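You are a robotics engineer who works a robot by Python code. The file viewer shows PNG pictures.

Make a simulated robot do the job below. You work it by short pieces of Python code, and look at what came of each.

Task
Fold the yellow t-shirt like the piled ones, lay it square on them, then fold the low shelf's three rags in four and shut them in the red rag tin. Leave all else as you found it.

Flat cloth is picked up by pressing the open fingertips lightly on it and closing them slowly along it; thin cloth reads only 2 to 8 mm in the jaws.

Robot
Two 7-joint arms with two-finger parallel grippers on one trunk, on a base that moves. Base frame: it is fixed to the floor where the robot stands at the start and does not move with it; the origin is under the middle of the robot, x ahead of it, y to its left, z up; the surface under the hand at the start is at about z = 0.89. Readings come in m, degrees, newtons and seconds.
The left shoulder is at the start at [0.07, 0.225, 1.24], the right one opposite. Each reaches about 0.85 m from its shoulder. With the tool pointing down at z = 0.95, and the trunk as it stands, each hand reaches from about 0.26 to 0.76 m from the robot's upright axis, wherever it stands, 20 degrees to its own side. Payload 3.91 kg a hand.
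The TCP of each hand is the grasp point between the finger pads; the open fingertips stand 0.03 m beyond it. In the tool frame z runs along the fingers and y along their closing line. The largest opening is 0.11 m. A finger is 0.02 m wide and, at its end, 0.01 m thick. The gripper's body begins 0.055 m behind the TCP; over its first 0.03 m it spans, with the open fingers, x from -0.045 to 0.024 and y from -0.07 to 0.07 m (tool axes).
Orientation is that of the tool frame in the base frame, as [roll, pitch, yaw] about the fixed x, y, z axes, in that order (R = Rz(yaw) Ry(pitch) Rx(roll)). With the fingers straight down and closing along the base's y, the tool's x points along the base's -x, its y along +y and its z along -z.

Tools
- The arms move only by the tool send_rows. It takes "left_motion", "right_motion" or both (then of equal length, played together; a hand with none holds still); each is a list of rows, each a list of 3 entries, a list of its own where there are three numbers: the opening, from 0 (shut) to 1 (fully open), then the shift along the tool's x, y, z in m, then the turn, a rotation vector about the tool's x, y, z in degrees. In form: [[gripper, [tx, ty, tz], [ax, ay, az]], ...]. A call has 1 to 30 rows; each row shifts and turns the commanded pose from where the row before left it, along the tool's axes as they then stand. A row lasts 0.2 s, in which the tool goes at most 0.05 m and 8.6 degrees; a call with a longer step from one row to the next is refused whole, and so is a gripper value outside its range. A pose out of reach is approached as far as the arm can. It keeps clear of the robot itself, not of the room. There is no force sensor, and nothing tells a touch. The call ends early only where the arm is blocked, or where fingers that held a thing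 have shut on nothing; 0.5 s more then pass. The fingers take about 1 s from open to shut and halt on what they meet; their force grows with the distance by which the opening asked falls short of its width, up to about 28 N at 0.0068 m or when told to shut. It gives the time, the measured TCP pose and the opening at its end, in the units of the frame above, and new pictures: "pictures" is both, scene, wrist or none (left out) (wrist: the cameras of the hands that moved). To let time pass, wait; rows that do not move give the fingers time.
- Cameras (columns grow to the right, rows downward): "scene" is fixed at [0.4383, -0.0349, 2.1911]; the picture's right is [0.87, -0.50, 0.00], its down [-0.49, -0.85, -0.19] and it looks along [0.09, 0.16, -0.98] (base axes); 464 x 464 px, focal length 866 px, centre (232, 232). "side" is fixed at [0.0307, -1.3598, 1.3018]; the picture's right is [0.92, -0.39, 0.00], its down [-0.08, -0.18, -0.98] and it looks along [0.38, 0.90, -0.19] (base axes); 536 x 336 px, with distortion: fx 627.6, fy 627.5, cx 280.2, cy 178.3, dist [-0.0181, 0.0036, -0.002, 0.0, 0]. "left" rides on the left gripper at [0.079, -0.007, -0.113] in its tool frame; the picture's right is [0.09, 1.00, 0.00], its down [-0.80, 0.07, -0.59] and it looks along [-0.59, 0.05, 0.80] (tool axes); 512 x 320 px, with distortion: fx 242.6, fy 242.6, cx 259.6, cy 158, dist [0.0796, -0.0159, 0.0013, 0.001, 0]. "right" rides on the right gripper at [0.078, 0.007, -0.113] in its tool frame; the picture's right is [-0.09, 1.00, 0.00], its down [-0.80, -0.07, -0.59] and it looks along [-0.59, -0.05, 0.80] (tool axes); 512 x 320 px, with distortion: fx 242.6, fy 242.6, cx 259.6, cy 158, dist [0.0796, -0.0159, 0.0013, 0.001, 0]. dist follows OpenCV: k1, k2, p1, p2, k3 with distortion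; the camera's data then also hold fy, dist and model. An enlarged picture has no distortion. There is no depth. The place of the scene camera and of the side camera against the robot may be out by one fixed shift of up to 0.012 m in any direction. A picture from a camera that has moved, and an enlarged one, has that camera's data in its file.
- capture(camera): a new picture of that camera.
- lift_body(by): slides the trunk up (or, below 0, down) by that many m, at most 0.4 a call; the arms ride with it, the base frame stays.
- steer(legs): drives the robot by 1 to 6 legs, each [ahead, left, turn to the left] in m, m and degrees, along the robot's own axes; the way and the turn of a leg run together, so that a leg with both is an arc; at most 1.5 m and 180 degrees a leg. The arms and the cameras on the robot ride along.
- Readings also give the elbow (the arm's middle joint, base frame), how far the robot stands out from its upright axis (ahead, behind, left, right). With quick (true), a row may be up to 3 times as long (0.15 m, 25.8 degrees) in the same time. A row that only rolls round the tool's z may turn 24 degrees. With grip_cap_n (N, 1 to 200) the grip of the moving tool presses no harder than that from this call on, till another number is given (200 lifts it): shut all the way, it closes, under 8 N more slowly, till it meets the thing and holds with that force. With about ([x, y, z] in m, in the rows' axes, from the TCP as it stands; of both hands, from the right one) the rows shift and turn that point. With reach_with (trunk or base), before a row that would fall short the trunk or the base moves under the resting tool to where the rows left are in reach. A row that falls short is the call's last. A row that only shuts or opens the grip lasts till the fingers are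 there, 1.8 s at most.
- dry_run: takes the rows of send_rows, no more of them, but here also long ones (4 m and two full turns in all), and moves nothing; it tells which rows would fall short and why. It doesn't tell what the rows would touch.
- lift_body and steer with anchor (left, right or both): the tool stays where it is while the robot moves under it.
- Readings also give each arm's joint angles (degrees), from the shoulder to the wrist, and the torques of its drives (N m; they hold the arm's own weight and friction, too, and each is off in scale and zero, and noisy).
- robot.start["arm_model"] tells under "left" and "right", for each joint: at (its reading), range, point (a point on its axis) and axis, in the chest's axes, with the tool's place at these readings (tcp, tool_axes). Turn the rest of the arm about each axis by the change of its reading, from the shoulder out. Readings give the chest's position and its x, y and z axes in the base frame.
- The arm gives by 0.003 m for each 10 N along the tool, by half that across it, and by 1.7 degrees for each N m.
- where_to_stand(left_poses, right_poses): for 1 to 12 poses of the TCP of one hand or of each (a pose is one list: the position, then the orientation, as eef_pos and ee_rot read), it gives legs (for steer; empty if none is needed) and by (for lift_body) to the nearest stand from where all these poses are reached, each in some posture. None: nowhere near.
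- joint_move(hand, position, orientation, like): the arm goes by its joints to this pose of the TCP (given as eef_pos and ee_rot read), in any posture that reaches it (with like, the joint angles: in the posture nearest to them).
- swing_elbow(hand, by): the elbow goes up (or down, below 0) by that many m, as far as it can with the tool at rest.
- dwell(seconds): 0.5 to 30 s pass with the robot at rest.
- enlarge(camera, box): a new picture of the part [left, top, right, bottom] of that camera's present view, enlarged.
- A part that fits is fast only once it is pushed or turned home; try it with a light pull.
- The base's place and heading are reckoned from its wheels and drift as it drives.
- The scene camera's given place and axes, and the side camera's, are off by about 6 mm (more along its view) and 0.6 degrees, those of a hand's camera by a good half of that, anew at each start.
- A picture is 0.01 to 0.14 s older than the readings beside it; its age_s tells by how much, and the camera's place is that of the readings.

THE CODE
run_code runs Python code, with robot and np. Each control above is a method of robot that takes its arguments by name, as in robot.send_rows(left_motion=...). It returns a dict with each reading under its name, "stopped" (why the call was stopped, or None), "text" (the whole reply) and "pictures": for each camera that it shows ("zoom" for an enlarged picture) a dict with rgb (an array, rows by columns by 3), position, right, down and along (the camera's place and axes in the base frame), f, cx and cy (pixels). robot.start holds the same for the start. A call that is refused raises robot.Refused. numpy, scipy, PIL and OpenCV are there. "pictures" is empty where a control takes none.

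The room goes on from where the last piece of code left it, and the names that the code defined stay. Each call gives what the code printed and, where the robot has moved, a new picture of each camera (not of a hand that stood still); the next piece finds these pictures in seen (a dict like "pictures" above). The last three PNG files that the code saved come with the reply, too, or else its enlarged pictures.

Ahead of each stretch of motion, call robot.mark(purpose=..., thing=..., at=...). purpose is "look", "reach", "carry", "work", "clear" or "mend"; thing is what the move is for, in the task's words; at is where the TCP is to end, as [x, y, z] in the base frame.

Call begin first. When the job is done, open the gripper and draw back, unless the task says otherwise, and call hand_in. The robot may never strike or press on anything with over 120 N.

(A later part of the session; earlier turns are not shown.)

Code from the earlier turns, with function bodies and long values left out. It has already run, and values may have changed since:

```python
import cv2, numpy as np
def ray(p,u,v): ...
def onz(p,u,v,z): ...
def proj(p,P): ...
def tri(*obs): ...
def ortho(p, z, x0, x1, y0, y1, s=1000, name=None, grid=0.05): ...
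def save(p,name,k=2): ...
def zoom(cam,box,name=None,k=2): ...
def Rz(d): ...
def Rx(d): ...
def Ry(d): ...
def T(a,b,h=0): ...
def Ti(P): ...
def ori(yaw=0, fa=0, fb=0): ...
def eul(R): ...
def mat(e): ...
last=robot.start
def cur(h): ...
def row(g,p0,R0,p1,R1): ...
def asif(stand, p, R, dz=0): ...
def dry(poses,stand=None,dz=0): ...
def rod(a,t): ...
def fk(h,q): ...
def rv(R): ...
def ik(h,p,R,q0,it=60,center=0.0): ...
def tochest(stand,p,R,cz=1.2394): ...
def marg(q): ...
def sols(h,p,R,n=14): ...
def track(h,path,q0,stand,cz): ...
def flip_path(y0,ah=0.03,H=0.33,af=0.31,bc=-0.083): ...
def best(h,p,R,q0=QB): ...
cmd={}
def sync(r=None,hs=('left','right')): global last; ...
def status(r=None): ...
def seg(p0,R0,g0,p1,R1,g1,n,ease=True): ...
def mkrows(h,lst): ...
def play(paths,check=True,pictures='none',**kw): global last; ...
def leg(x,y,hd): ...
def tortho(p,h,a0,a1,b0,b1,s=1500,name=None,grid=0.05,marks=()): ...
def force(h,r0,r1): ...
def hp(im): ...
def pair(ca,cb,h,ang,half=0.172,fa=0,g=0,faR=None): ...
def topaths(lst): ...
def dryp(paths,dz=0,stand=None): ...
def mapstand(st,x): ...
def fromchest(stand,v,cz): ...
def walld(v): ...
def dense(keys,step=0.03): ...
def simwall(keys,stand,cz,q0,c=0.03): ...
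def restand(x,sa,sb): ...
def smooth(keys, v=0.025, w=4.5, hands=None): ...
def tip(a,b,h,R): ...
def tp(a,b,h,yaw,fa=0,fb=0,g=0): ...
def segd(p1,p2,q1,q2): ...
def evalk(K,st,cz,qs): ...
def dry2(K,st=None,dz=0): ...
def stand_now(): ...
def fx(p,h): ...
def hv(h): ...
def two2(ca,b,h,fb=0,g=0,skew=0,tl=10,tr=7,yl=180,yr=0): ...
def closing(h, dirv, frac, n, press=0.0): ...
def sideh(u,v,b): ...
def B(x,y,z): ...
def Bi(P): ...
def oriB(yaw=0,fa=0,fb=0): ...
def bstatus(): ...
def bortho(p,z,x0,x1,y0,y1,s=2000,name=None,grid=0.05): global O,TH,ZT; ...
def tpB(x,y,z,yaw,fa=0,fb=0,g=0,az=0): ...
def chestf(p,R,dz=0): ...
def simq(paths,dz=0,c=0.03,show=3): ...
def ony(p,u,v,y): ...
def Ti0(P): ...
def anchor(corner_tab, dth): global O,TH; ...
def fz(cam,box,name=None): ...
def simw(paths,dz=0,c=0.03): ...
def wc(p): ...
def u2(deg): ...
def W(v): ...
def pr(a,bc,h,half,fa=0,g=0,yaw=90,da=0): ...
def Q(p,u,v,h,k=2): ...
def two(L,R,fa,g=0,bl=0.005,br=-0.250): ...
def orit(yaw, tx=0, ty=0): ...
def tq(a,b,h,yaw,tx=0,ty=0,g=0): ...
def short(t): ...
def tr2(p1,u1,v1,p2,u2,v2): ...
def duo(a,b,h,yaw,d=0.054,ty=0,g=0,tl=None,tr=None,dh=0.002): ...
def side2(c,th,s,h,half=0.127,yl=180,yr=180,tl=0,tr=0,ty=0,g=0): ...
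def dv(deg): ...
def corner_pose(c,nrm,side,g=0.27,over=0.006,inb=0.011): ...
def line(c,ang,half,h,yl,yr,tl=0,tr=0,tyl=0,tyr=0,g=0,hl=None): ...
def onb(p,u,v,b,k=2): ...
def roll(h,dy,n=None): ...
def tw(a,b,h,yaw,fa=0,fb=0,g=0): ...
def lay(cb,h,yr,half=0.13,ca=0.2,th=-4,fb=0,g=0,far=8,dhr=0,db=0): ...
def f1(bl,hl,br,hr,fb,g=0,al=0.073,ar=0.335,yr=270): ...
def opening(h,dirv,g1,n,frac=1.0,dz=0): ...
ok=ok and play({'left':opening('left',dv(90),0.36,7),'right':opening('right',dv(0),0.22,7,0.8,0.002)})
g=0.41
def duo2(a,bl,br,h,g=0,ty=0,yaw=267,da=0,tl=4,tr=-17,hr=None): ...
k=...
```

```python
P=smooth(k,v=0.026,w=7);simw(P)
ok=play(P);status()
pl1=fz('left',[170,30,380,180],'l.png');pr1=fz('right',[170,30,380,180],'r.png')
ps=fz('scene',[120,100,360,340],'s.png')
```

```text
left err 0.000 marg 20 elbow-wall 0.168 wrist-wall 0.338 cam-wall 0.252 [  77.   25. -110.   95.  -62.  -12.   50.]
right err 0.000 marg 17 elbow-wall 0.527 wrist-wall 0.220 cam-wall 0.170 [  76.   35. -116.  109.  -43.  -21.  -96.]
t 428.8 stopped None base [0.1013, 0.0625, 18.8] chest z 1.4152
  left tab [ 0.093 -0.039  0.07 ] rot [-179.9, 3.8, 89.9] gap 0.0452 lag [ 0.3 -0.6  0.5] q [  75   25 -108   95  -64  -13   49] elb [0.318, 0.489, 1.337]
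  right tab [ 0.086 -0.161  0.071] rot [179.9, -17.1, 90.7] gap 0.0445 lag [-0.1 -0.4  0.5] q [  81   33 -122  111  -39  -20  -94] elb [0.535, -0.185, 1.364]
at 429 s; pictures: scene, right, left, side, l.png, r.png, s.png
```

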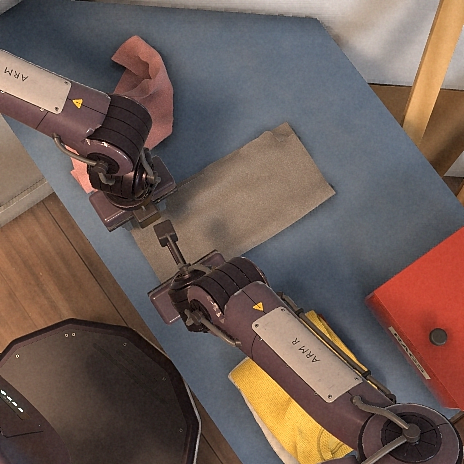

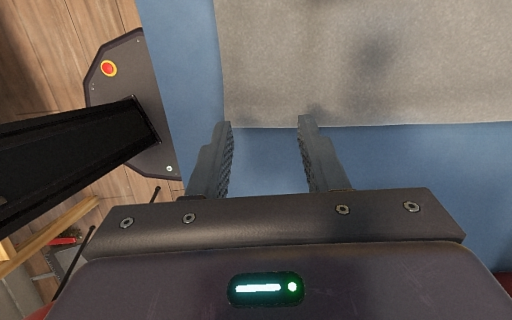

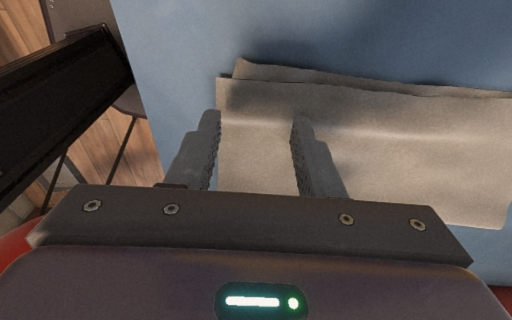

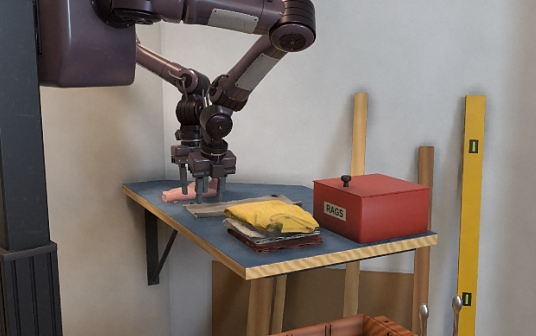

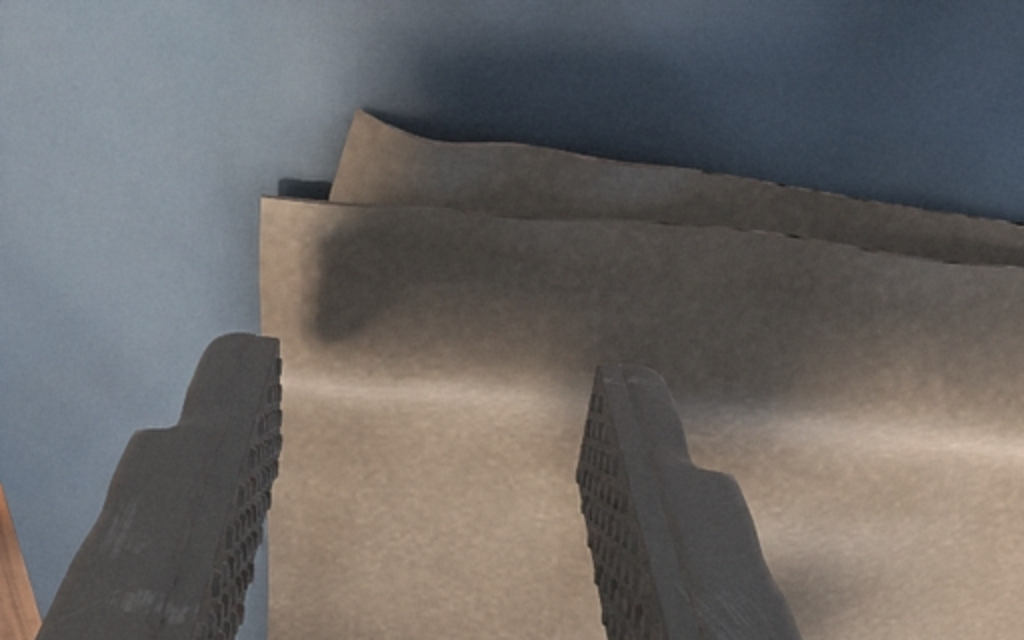

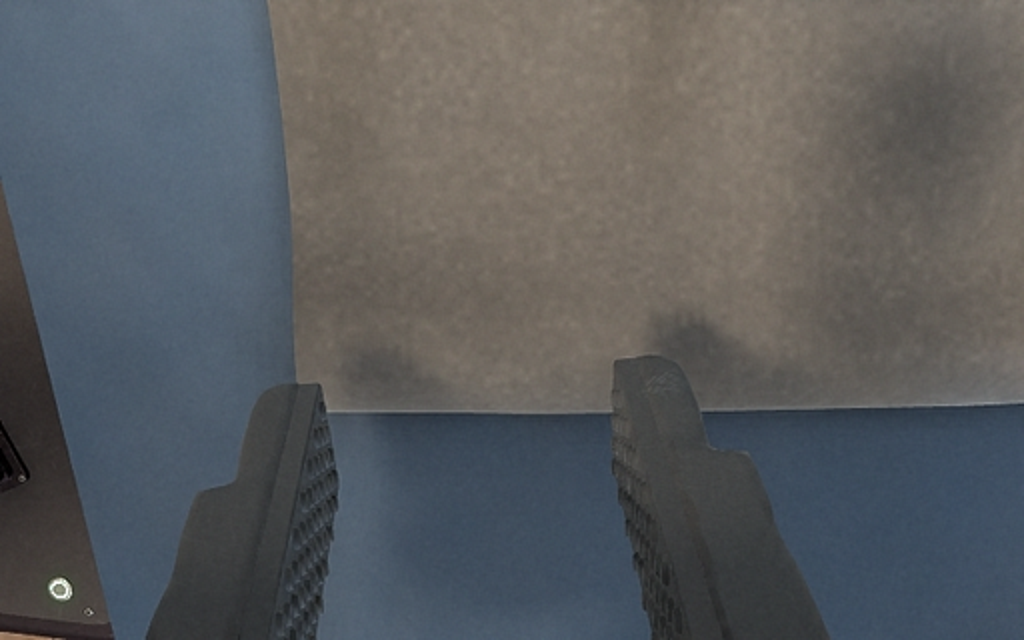

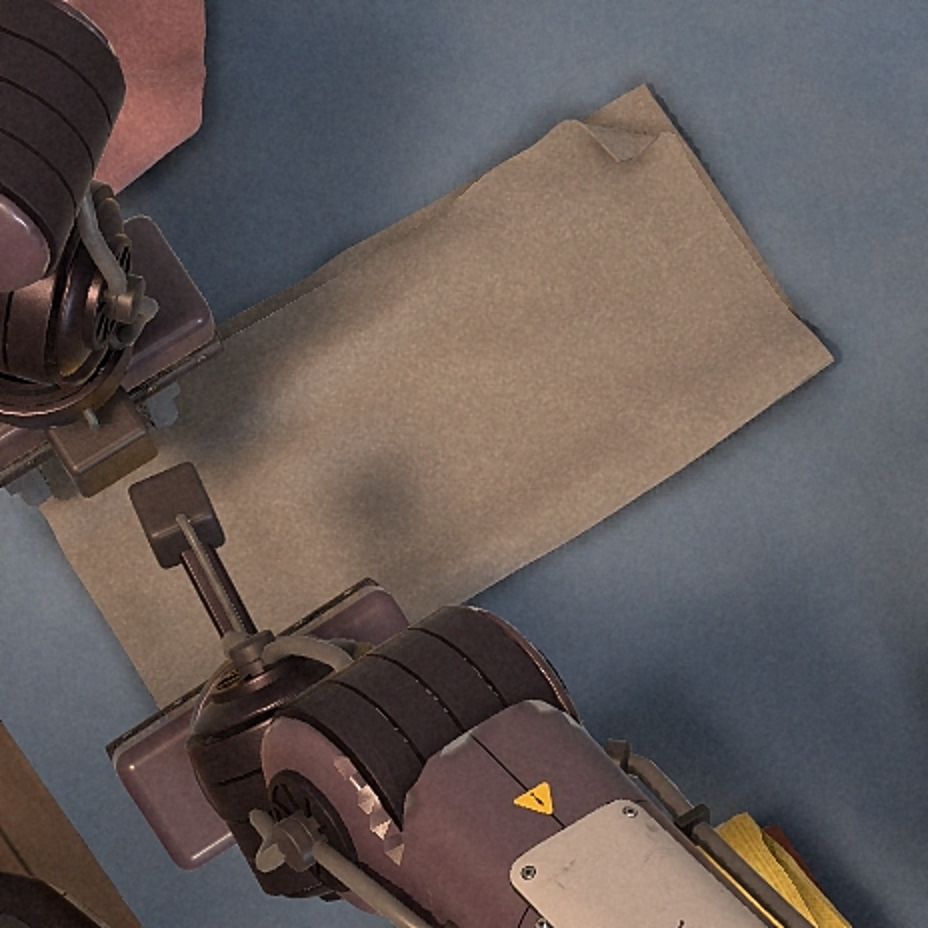

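```python
print('L top corner',Q(pl1,261,197,0.006),'bottom corner',Q(pl1,359,110,0.005),Q(pl1,330,200,0.002),'near edge',Q(pl1,267,600,0.005),'long top',Q(pl1,650,222,0.004),'long bottom',Q(pl1,650,163,0.002))
print('R near edge',Q(pr1,296,380,0.005),Q(pr1,270,5,0.004),'fold',Q(pr1,330,412,0.006),Q(pr1,1000,404,0.006))
print('far',Q(ps,646,83,0.002),Q(ps,833,359,0.004))
```

```text
L top corner [ 0.062 -0.023  0.006] bottom corner [ 0.079 -0.008  0.005] [ 0.073 -0.024  0.002] near edge [ 0.056 -0.116  0.005] long top [ 0.128 -0.026  0.004] long bottom [ 0.127 -0.016  0.002]
R near edge [ 0.055 -0.147  0.005] [ 0.062 -0.084  0.004] fold [ 0.061 -0.154  0.006] [ 0.184 -0.167  0.006]
far [ 0.36  -0.038  0.002] [ 0.352 -0.174  0.004]
at 429 s; pictures: none, as the robot has not moved
```

```python
k=[{'left':tq(0.0995,-0.034,0.0,266,4,0,g),'right':tq(0.0845,-0.142,0.0015,266,-17,0,g)}]
ok=play(smooth(k,v=0.013));status()
ok=ok and play({h:closing(h,dv(-4),0.5,9) for h in ('left','right')});status()
pl1=fz('left',[170,30,380,180],'l.png');pr1=fz('right',[170,30,380,180],'r.png')
```

```text
t 430.2 stopped None base [0.1013, 0.0625, 18.8] chest z 1.4156
  left tab [ 0.099 -0.032  0.033] rot [179.8, 4.0, 88.9] gap 0.0452 lag [-0.5 -0.2  3. ] q [  72   24 -110   88  -59  -14   43] elb [0.317, 0.482, 1.32]
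  right tab [ 0.083 -0.151  0.033] rot [179.9, -17.3, 89.7] gap 0.0441 lag [-0.5 -0.1  3.2] q [  76   29 -123  104  -35  -21  -96] elb [0.532, -0.167, 1.338]
t 437.1 stopped None base [0.1013, 0.0625, 18.8] chest z 1.4153
  left tab [ 0.109 -0.033  0.033] rot [-180.0, 4.0, 88.8] gap 0.0043 lag [-0.6 -0.9  3.1] q [  72   22 -110   86  -59  -12   42] elb [0.322, 0.476, 1.319]
  right tab [ 0.091 -0.15   0.034] rot [-180.0, -17.4, 89.5] gap 0.0059 lag [-2.3  1.1  3.3] q [  76   29 -123  103  -35  -19  -96] elb [0.532, -0.168, 1.339]
at 437 s; pictures: scene, right, left, side, l.png, r.png
```

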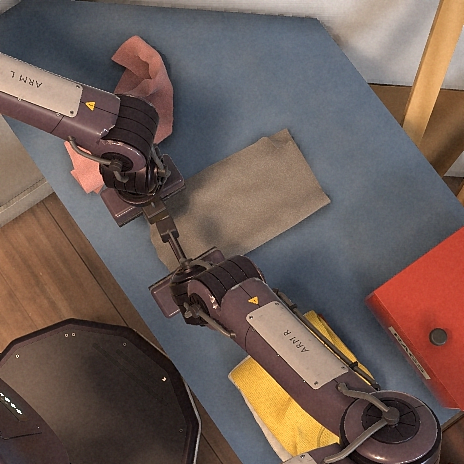

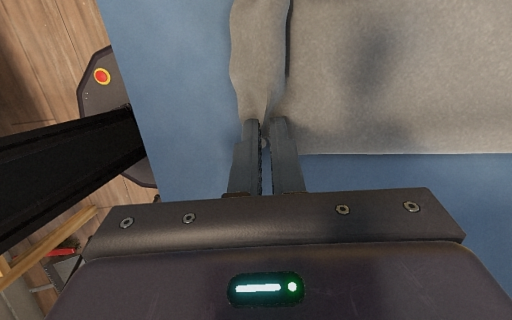

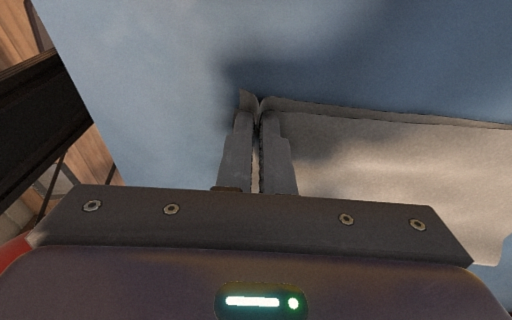

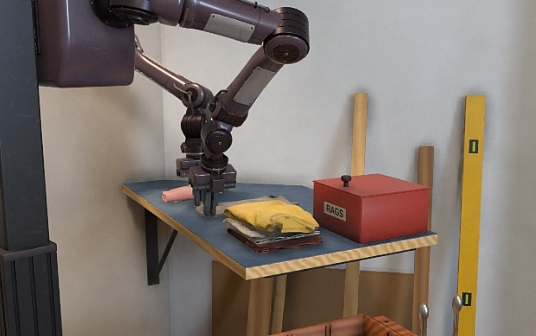

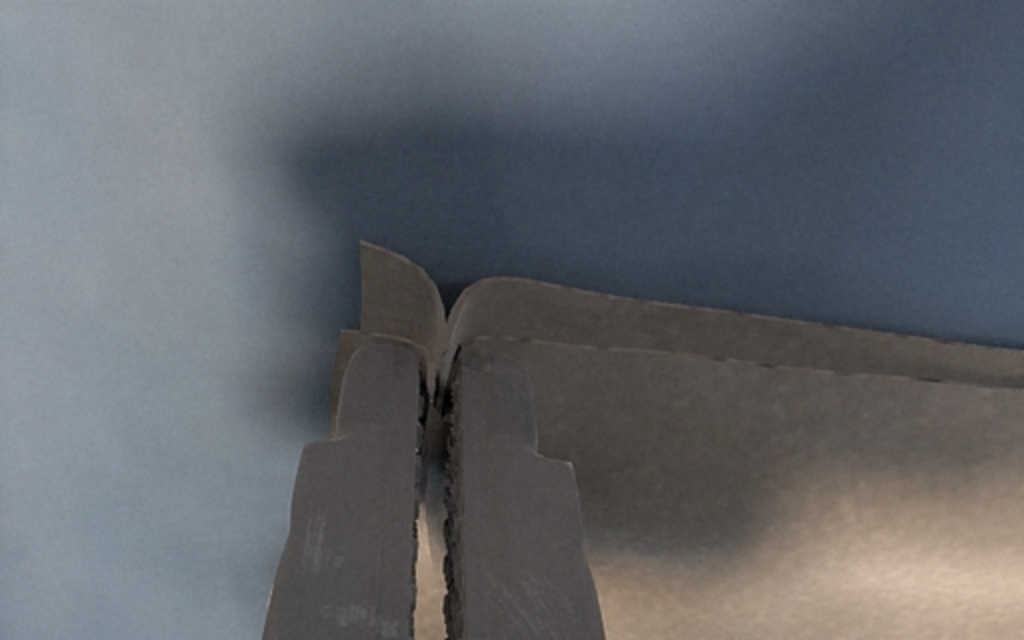

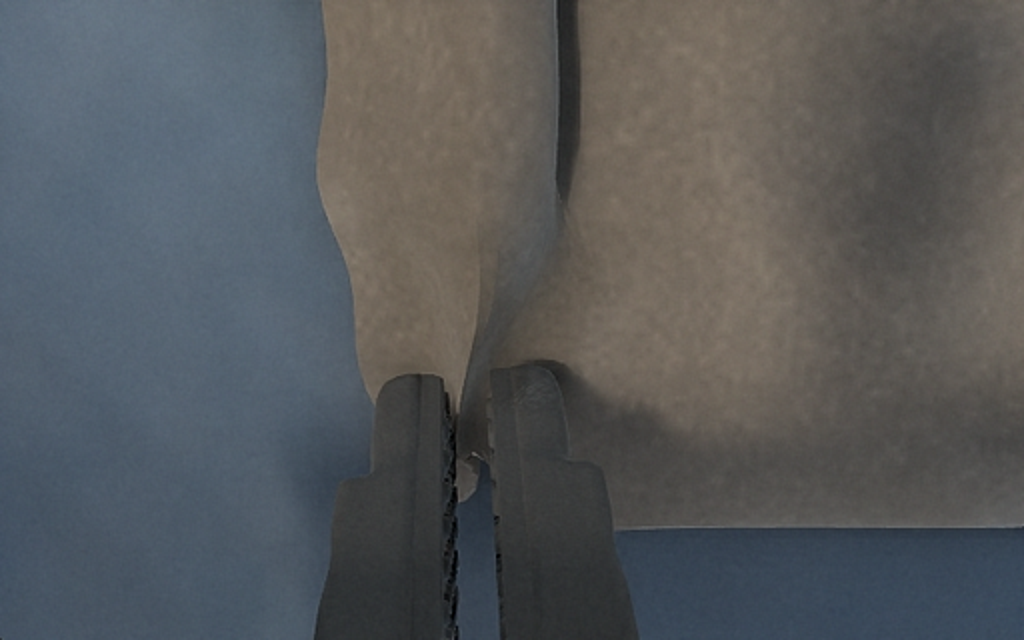

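```python
ps=fz('scene',[120,100,360,340],'s0.png')
robot.mark(purpose='work',thing='grey rag (second fold)',at=list(T(0.292,-0.158,0.045)))
def f2(al,ar,h,s,ty=0,g=0):return {'left':tq(al,-0.034-0.017*s,h,266,4,ty,g),'right':tq(ar,-0.143-0.017*s,h+0.002,266,-17,ty,g)}
k=[f2(0.115,0.099,0.03,0.03),f2(0.143,0.13,0.066,0.18),f2(0.2,0.193,0.085,0.5),f2(0.255,0.253,0.066,0.82,-3),f2(0.284,0.285,0.036,0.97,-6),f2(0.291,0.292,0.016,1,-8)]
P=smooth(k,v=0.02,w=5);simw(P)
ok=play(P);status()
pl1=fz('left',[150,30,380,190],'l.png');pr1=fz('right',[150,0,380,180],'r.png');zoom('side',[200,160,310,225],'d.png');
```

```text
left err 0.000 marg 17 elbow-wall 0.184 wrist-wall 0.234 cam-wall 0.159 [  74.   -4. -115.   38.  -53.    8.   29.]
right err 0.000 marg 25 elbow-wall 0.638 wrist-wall 0.342 cam-wall 0.291 [  77.   27. -116.   74.  -38.   -4. -111.]
t 440.8 stopped None base [0.1013, 0.0625, 18.8] chest z 1.4158
  left tab [ 0.289 -0.051  0.047] rot [172.0, 4.1, 88.9] gap 0.0043 lag [ 1.7 -1.9  1.3] q [  73   -2 -110   39  -56    3   26] elb [0.378, 0.36, 1.321]
  right tab [ 0.287 -0.168  0.047] rot [171.8, -17.0, 89.8] gap 0.002 lag [-0.5  0.5  0.7] q [  80   27 -121   77  -35   -4 -108] elb [0.538, -0.154, 1.359]
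at 441 s; pictures: scene, right, left, side, l.png, r.png, d.png
```

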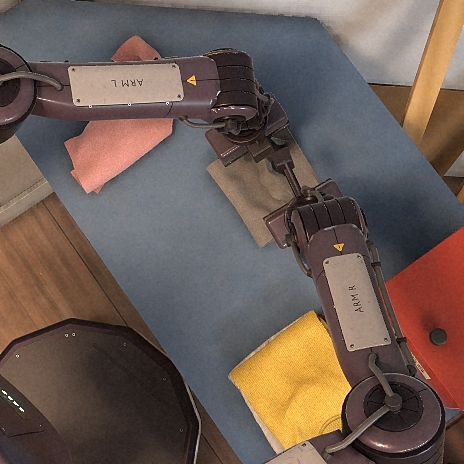

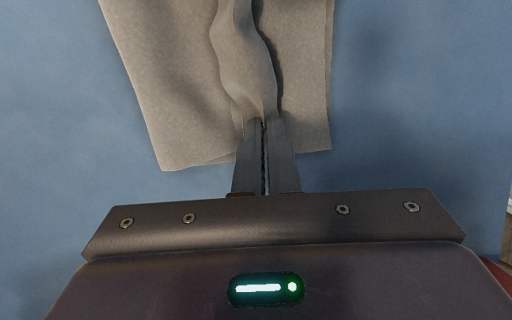

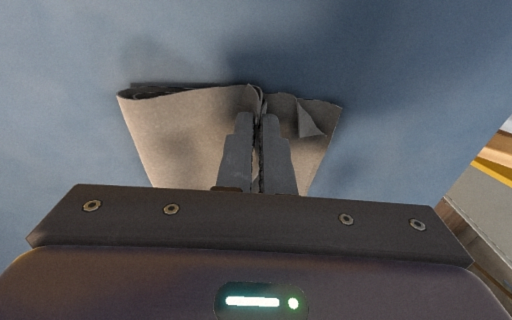

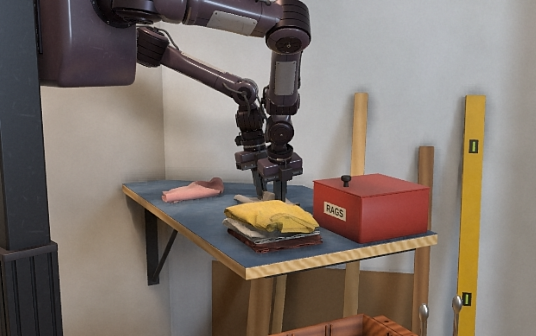

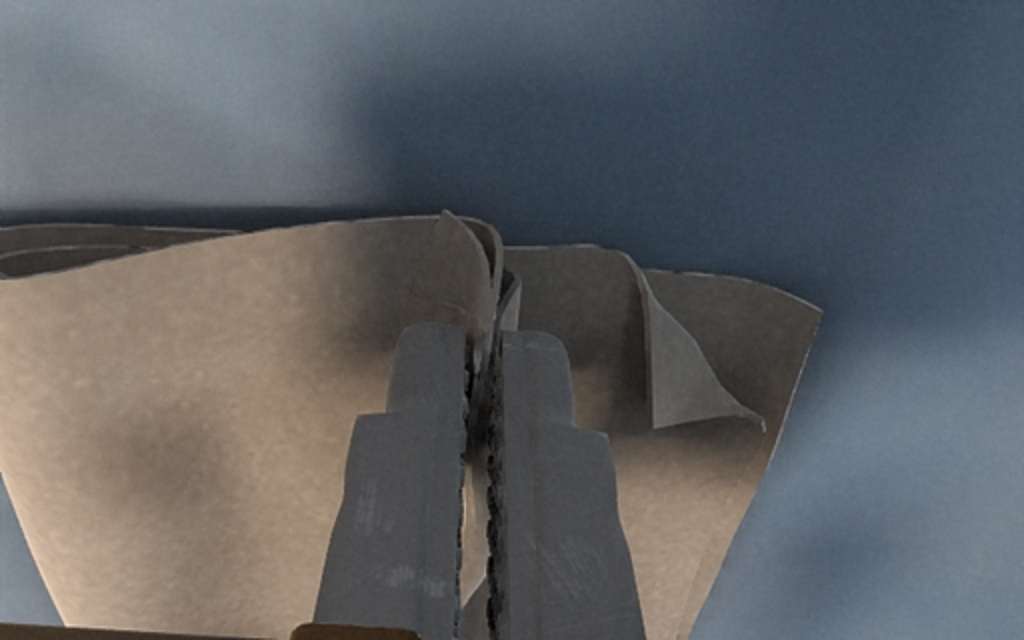

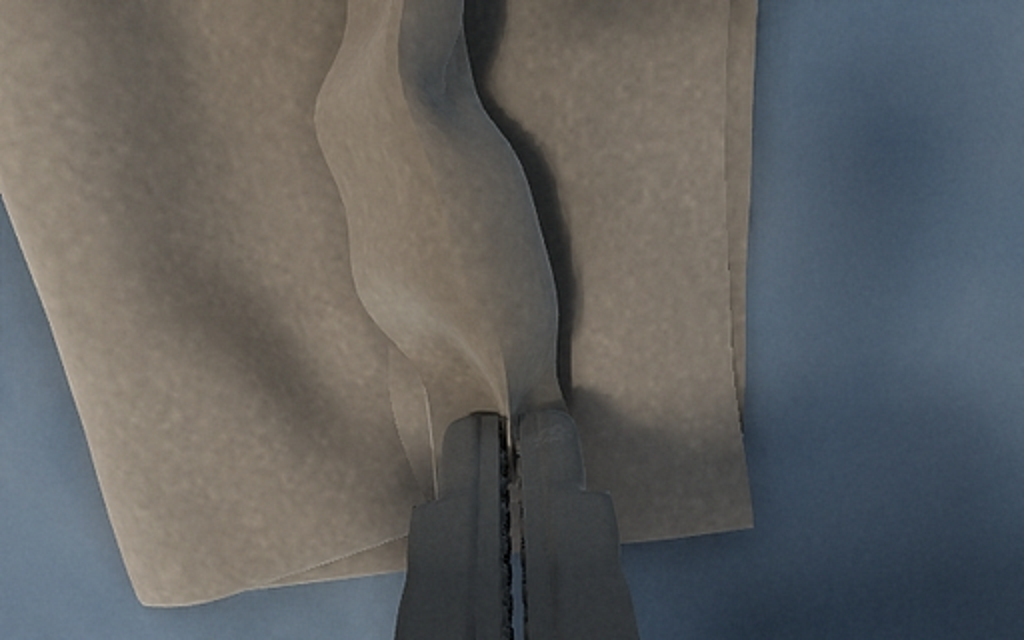

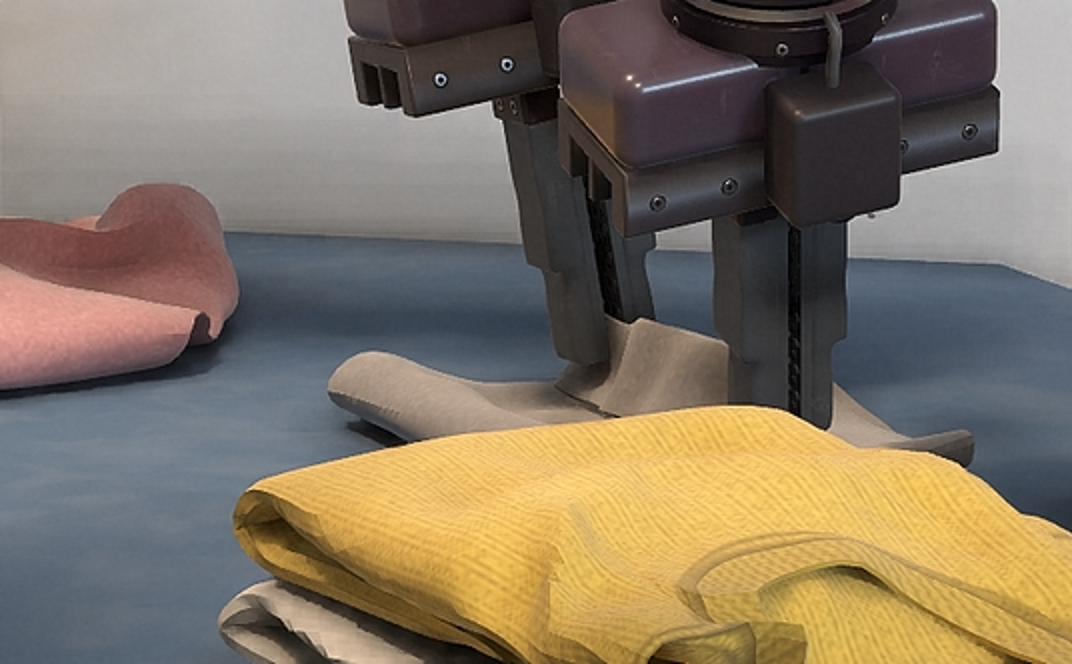

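```python
ok=play(smooth([f2(0.292,0.293,0.021,1,-13,0.55)],v=0.01,w=2));status()
pl1=fz('left',[150,30,380,190],'l.png');pr1=fz('right',[150,0,380,180],'r.png');zoom('side',[200,160,310,225],'d.png');
```

```text
t 442.7 stopped None base [0.1013, 0.0625, 18.8] chest z 1.4156
  left tab [ 0.285 -0.05   0.05 ] rot [167.1, 4.1, 88.9] gap 0.0605 lag [ 0.1 -1.1  0.1] q [  73    4 -108   51  -51   -4   29] elb [0.369, 0.394, 1.323]
  right tab [ 0.285 -0.167  0.051] rot [167.0, -16.9, 89.5] gap 0.0605 lag [-1.1  0.7  0.2] q [  81   28 -121   81  -34  -11 -107] elb [0.538, -0.1611, 1.361]
at 443 s; pictures: scene, right, left, side, l.png, r.png, d.png
```

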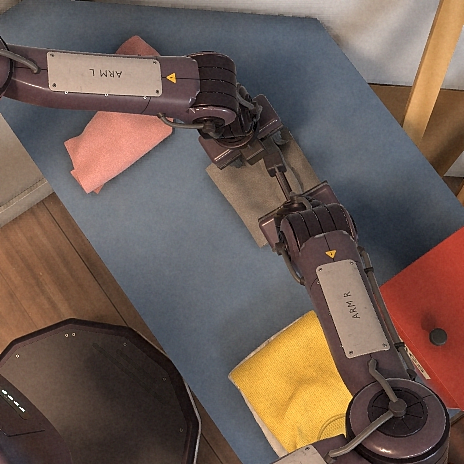

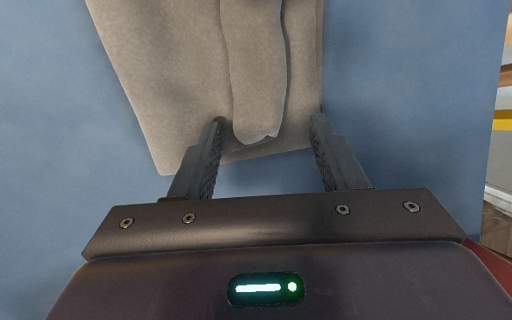

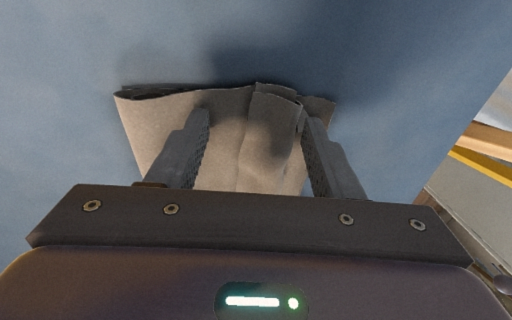

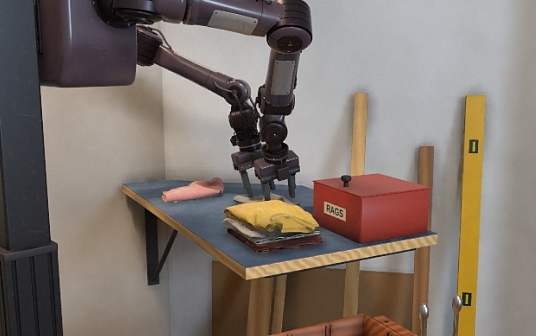

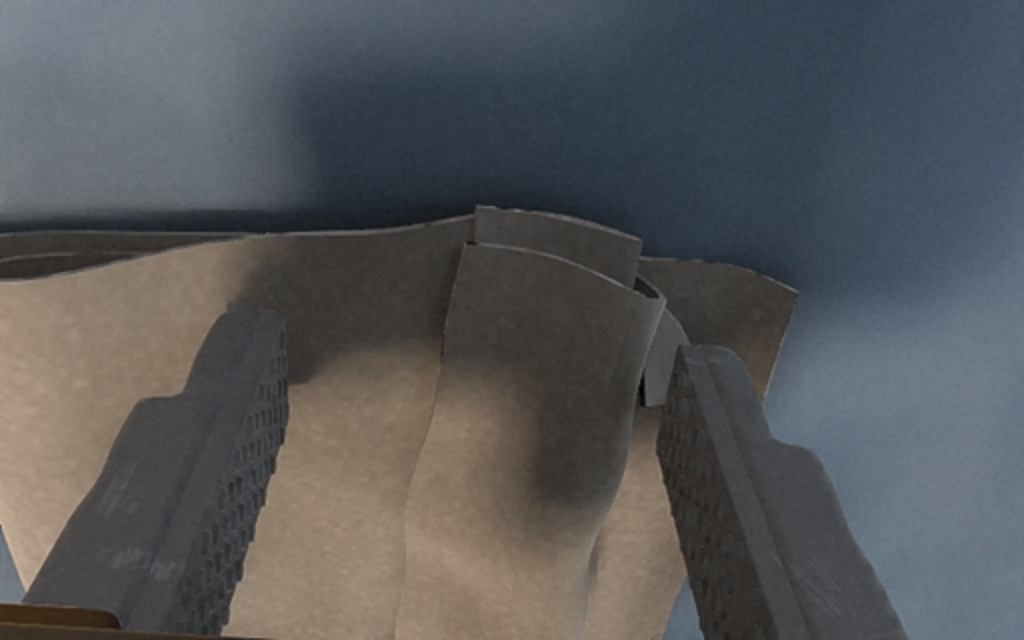

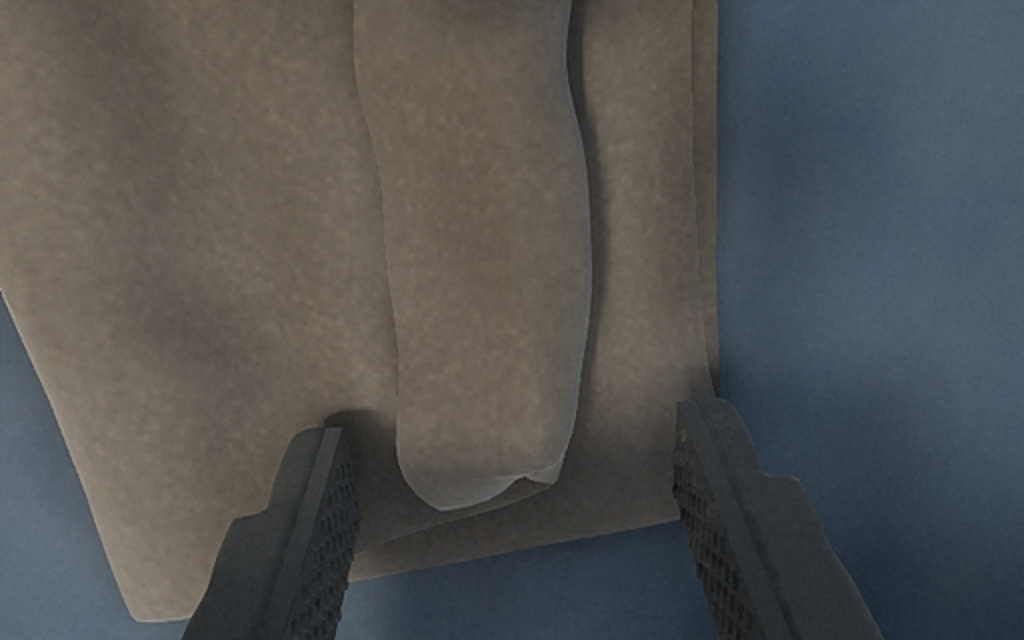

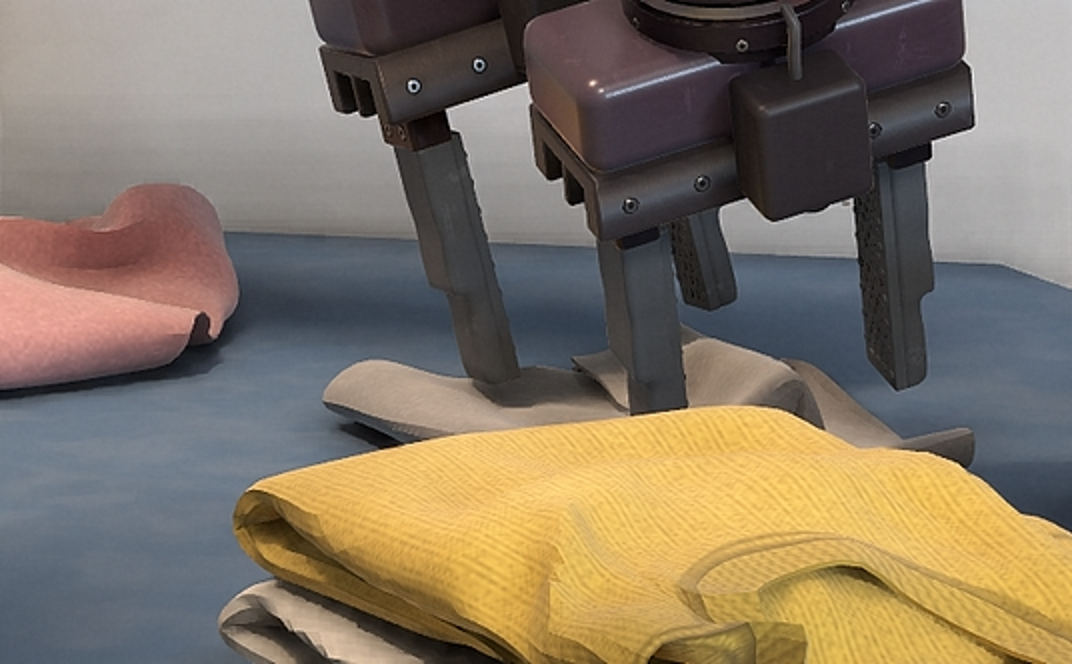

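```python
robot.mark(purpose='work',thing='grey rag (smooth the hem)',at=list(T(0.34,-0.16,0.045)))
k=[f2(0.302,0.303,0.0175,1.02,-14,0.58),f2(0.342,0.343,0.0185,1.15,-16,0.58)]
ok=play(smooth(k,v=0.01,w=3));status()
pl1=fz('left',[130,30,360,190],'l.png');pr1=fz('right',[130,0,360,180],'r.png');zoom('side',[200,160,310,225],'d.png');
```

```text
t 445.6 stopped None base [0.1013, 0.0625, 18.8] chest z 1.4156
  left tab [ 0.334 -0.052  0.048] rot [164.0, 4.1, 89.0] gap 0.0636 lag [ 0.2 -1.6  0.4] q [  71   -6 -110   30  -48    3   23] elb [0.379, 0.338, 1.313]
  right tab [ 0.333 -0.17   0.049] rot [164.0, -17.1, 89.3] gap 0.0636 lag [-0.9  0.7  0.4] q [  80   25 -121   72  -32   -8 -110] elb [0.538, -0.146, 1.355]
at 446 s; pictures: scene, right, left, side, l.png, r.png, d.png
```

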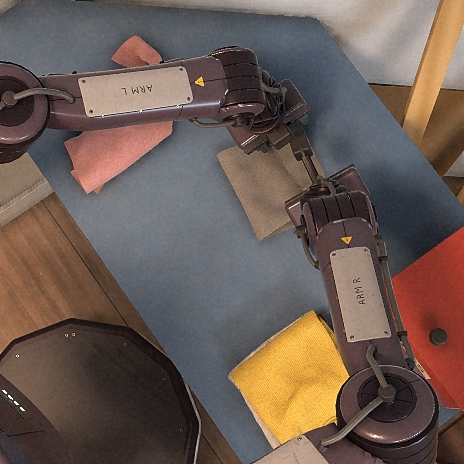

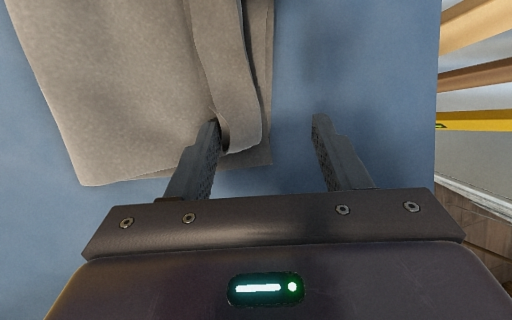

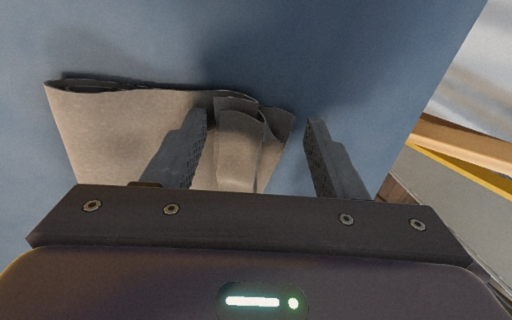

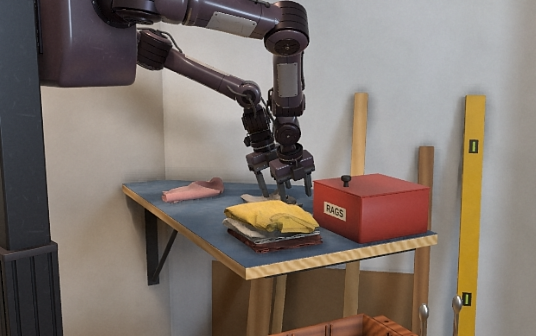

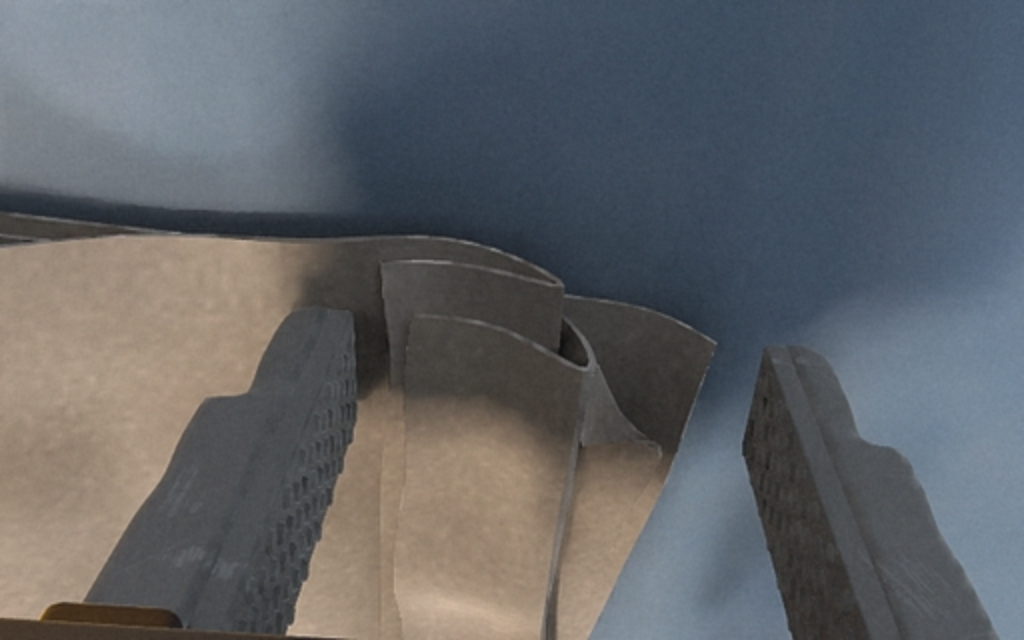

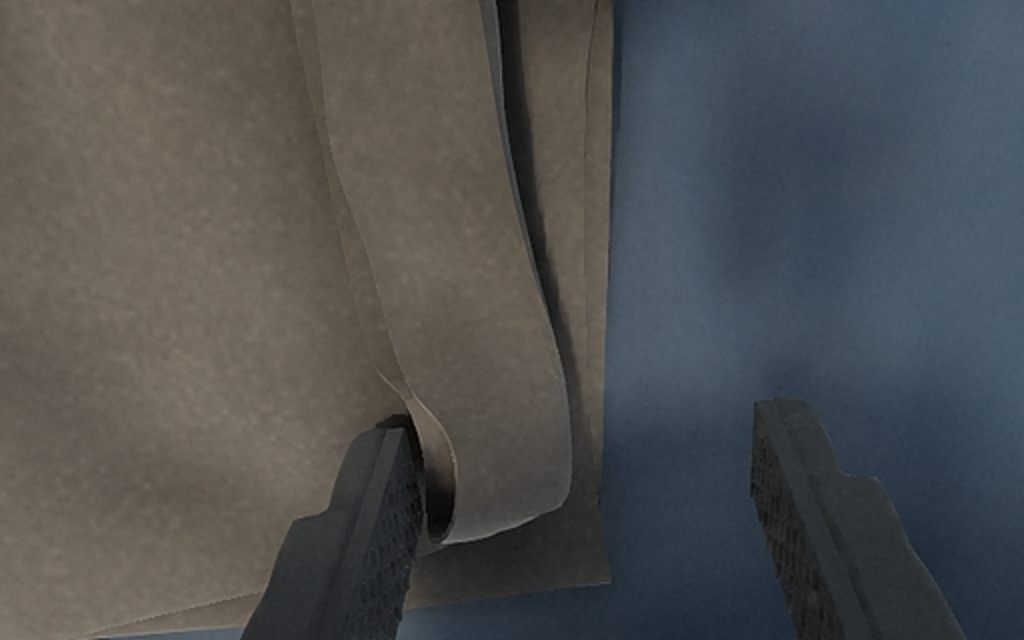

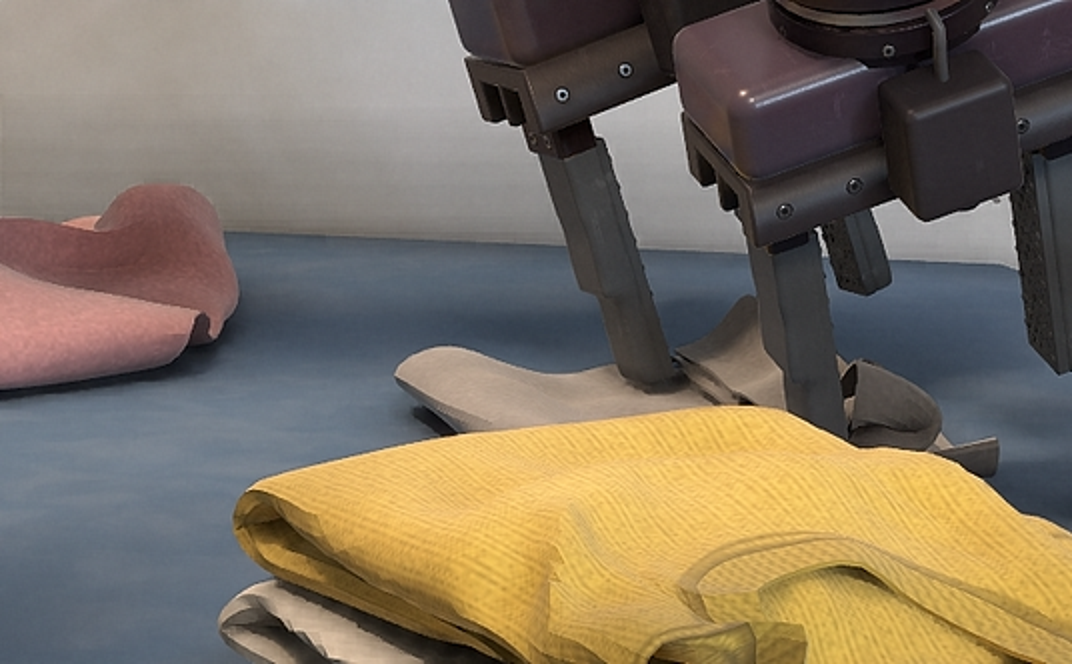

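```python
def f3(al,ar,hl,hr,ty,g=0.58):return {'left':tq(al,-0.054,hl,266,4,ty,g),'right':tq(ar,-0.161,hr,266,-17,ty,g)}
k=[f3(0.344,0.344,0.023,0.0235,-17),f3(0.37,0.366,0.0255,0.0265,-21),f3(0.392,0.388,0.031,0.032,-25)]
P=smooth(k,v=0.009,w=3);simw(P)
ok=play(P);status()
pl1=fz('left',[130,30,360,190],'l.png');pr1=fz('right',[130,0,360,180],'r.png');zoom('side',[220,160,330,225],'d.png');
```

```text
left err 0.000 marg 10 elbow-wall 0.326 wrist-wall 0.186 cam-wall 0.124 [  69.  -13. -114.   16.  -39.    7.   21.]
right err 0.000 marg 26 elbow-wall 0.619 wrist-wall 0.293 cam-wall 0.253 [  77.   23. -118.   66.  -30.  -15. -113.]
t 447.6 stopped None base [0.1013, 0.0625, 18.8] chest z 1.4154
  left tab [ 0.382 -0.052  0.057] rot [155.4, 4.2, 88.8] gap 0.0636 lag [ 2.1 -1.  -0.9] q [  68  -14 -112   14  -40    7   19] elb [0.378, 0.298, 1.303]
  right tab [ 0.374 -0.167  0.059] rot [154.9, -17.1, 89.4] gap 0.0636 lag [-1.1  0.9  0.6] q [  80   23 -123   68  -28  -14 -109] elb [0.539, -0.134, 1.3561]
at 448 s; pictures: scene, right, left, side, l.png, r.png, d.png
```

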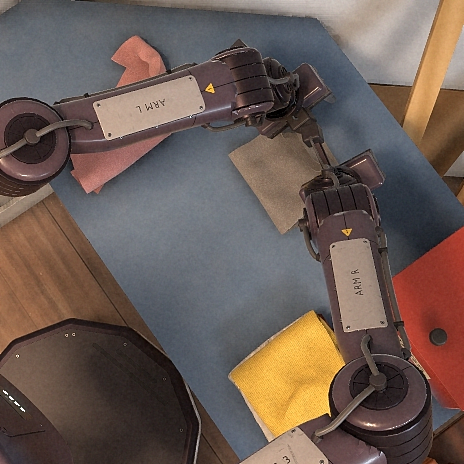

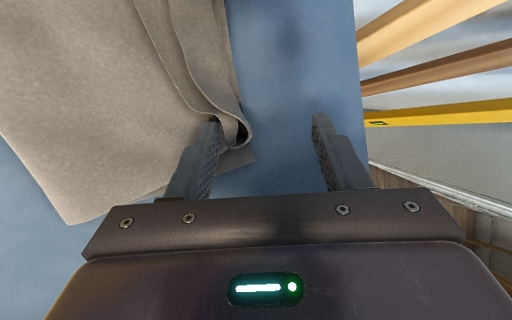

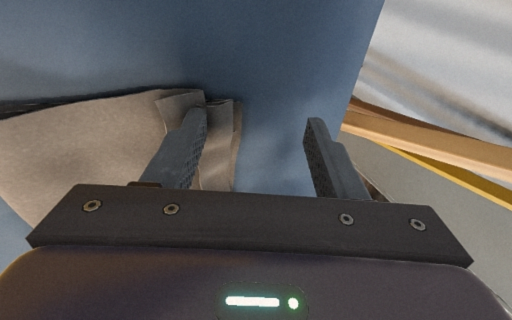

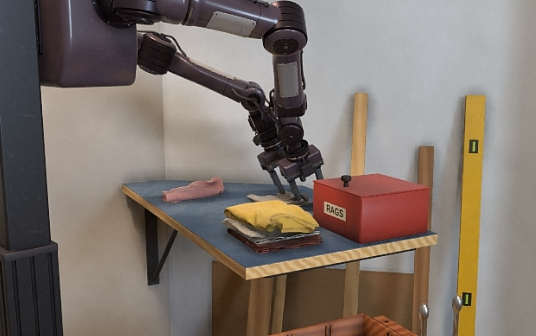

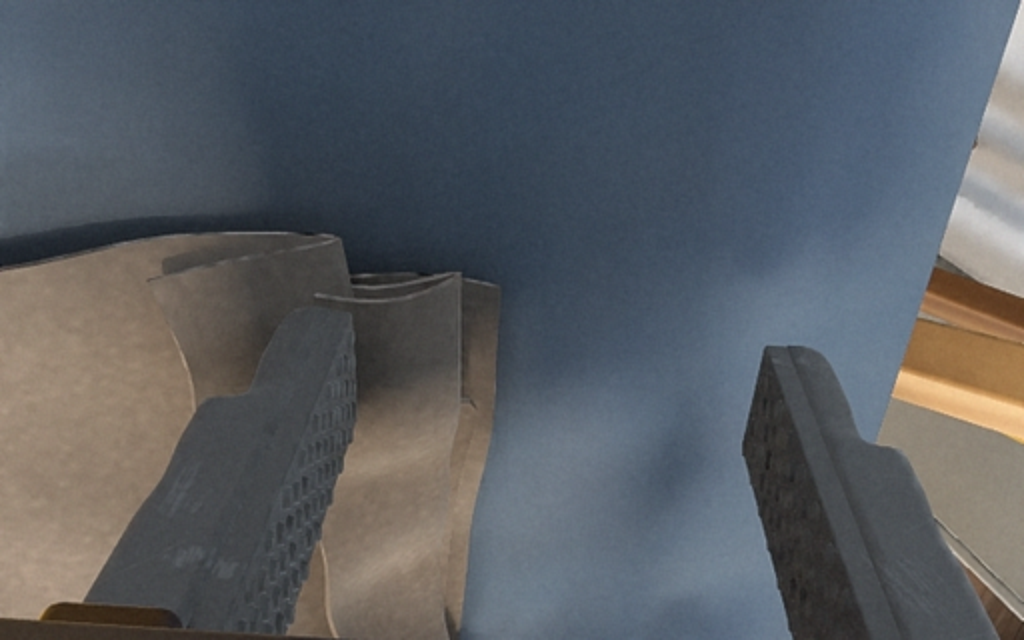

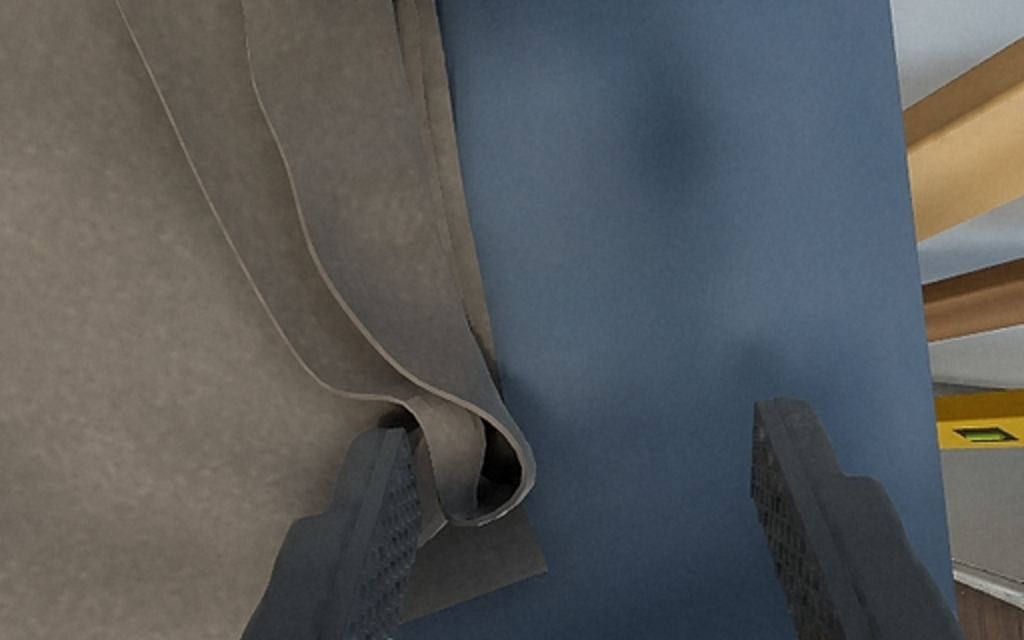

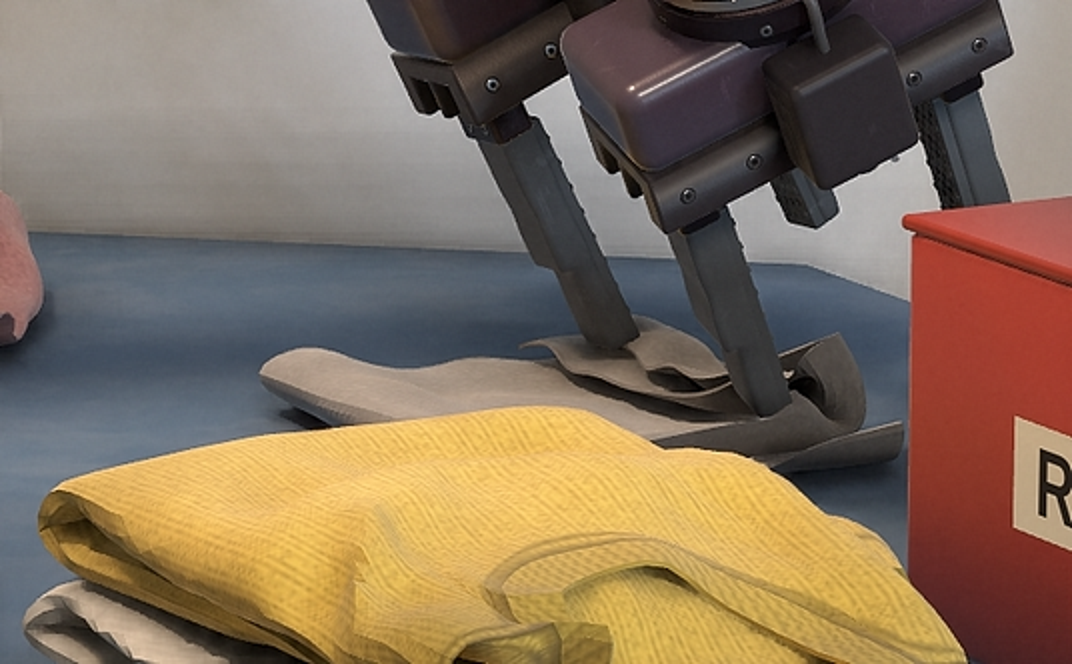

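```python
print(stand_now(),last['stands out'],last['trunk travel left (down, up)'])
```

```text
(np.float64(-0.28451314147272805), np.float64(-0.20984657787343267), 15.600000000000001) [0.73, 0.26, 0.29, 0.41] [-0.911, 0.029]
at 448 s; pictures: none, as the robot has not moved
```

```python
pR=hv('right');pL=hv('left');save(pR,'r.png',2);save(pL,'l.png',2)
pS=wc(robot.capture(camera='side')['pictures']['side']);save(pS,'d.png',2)
```

```text
at 448 s; pictures: r.png, l.png, d.png
```

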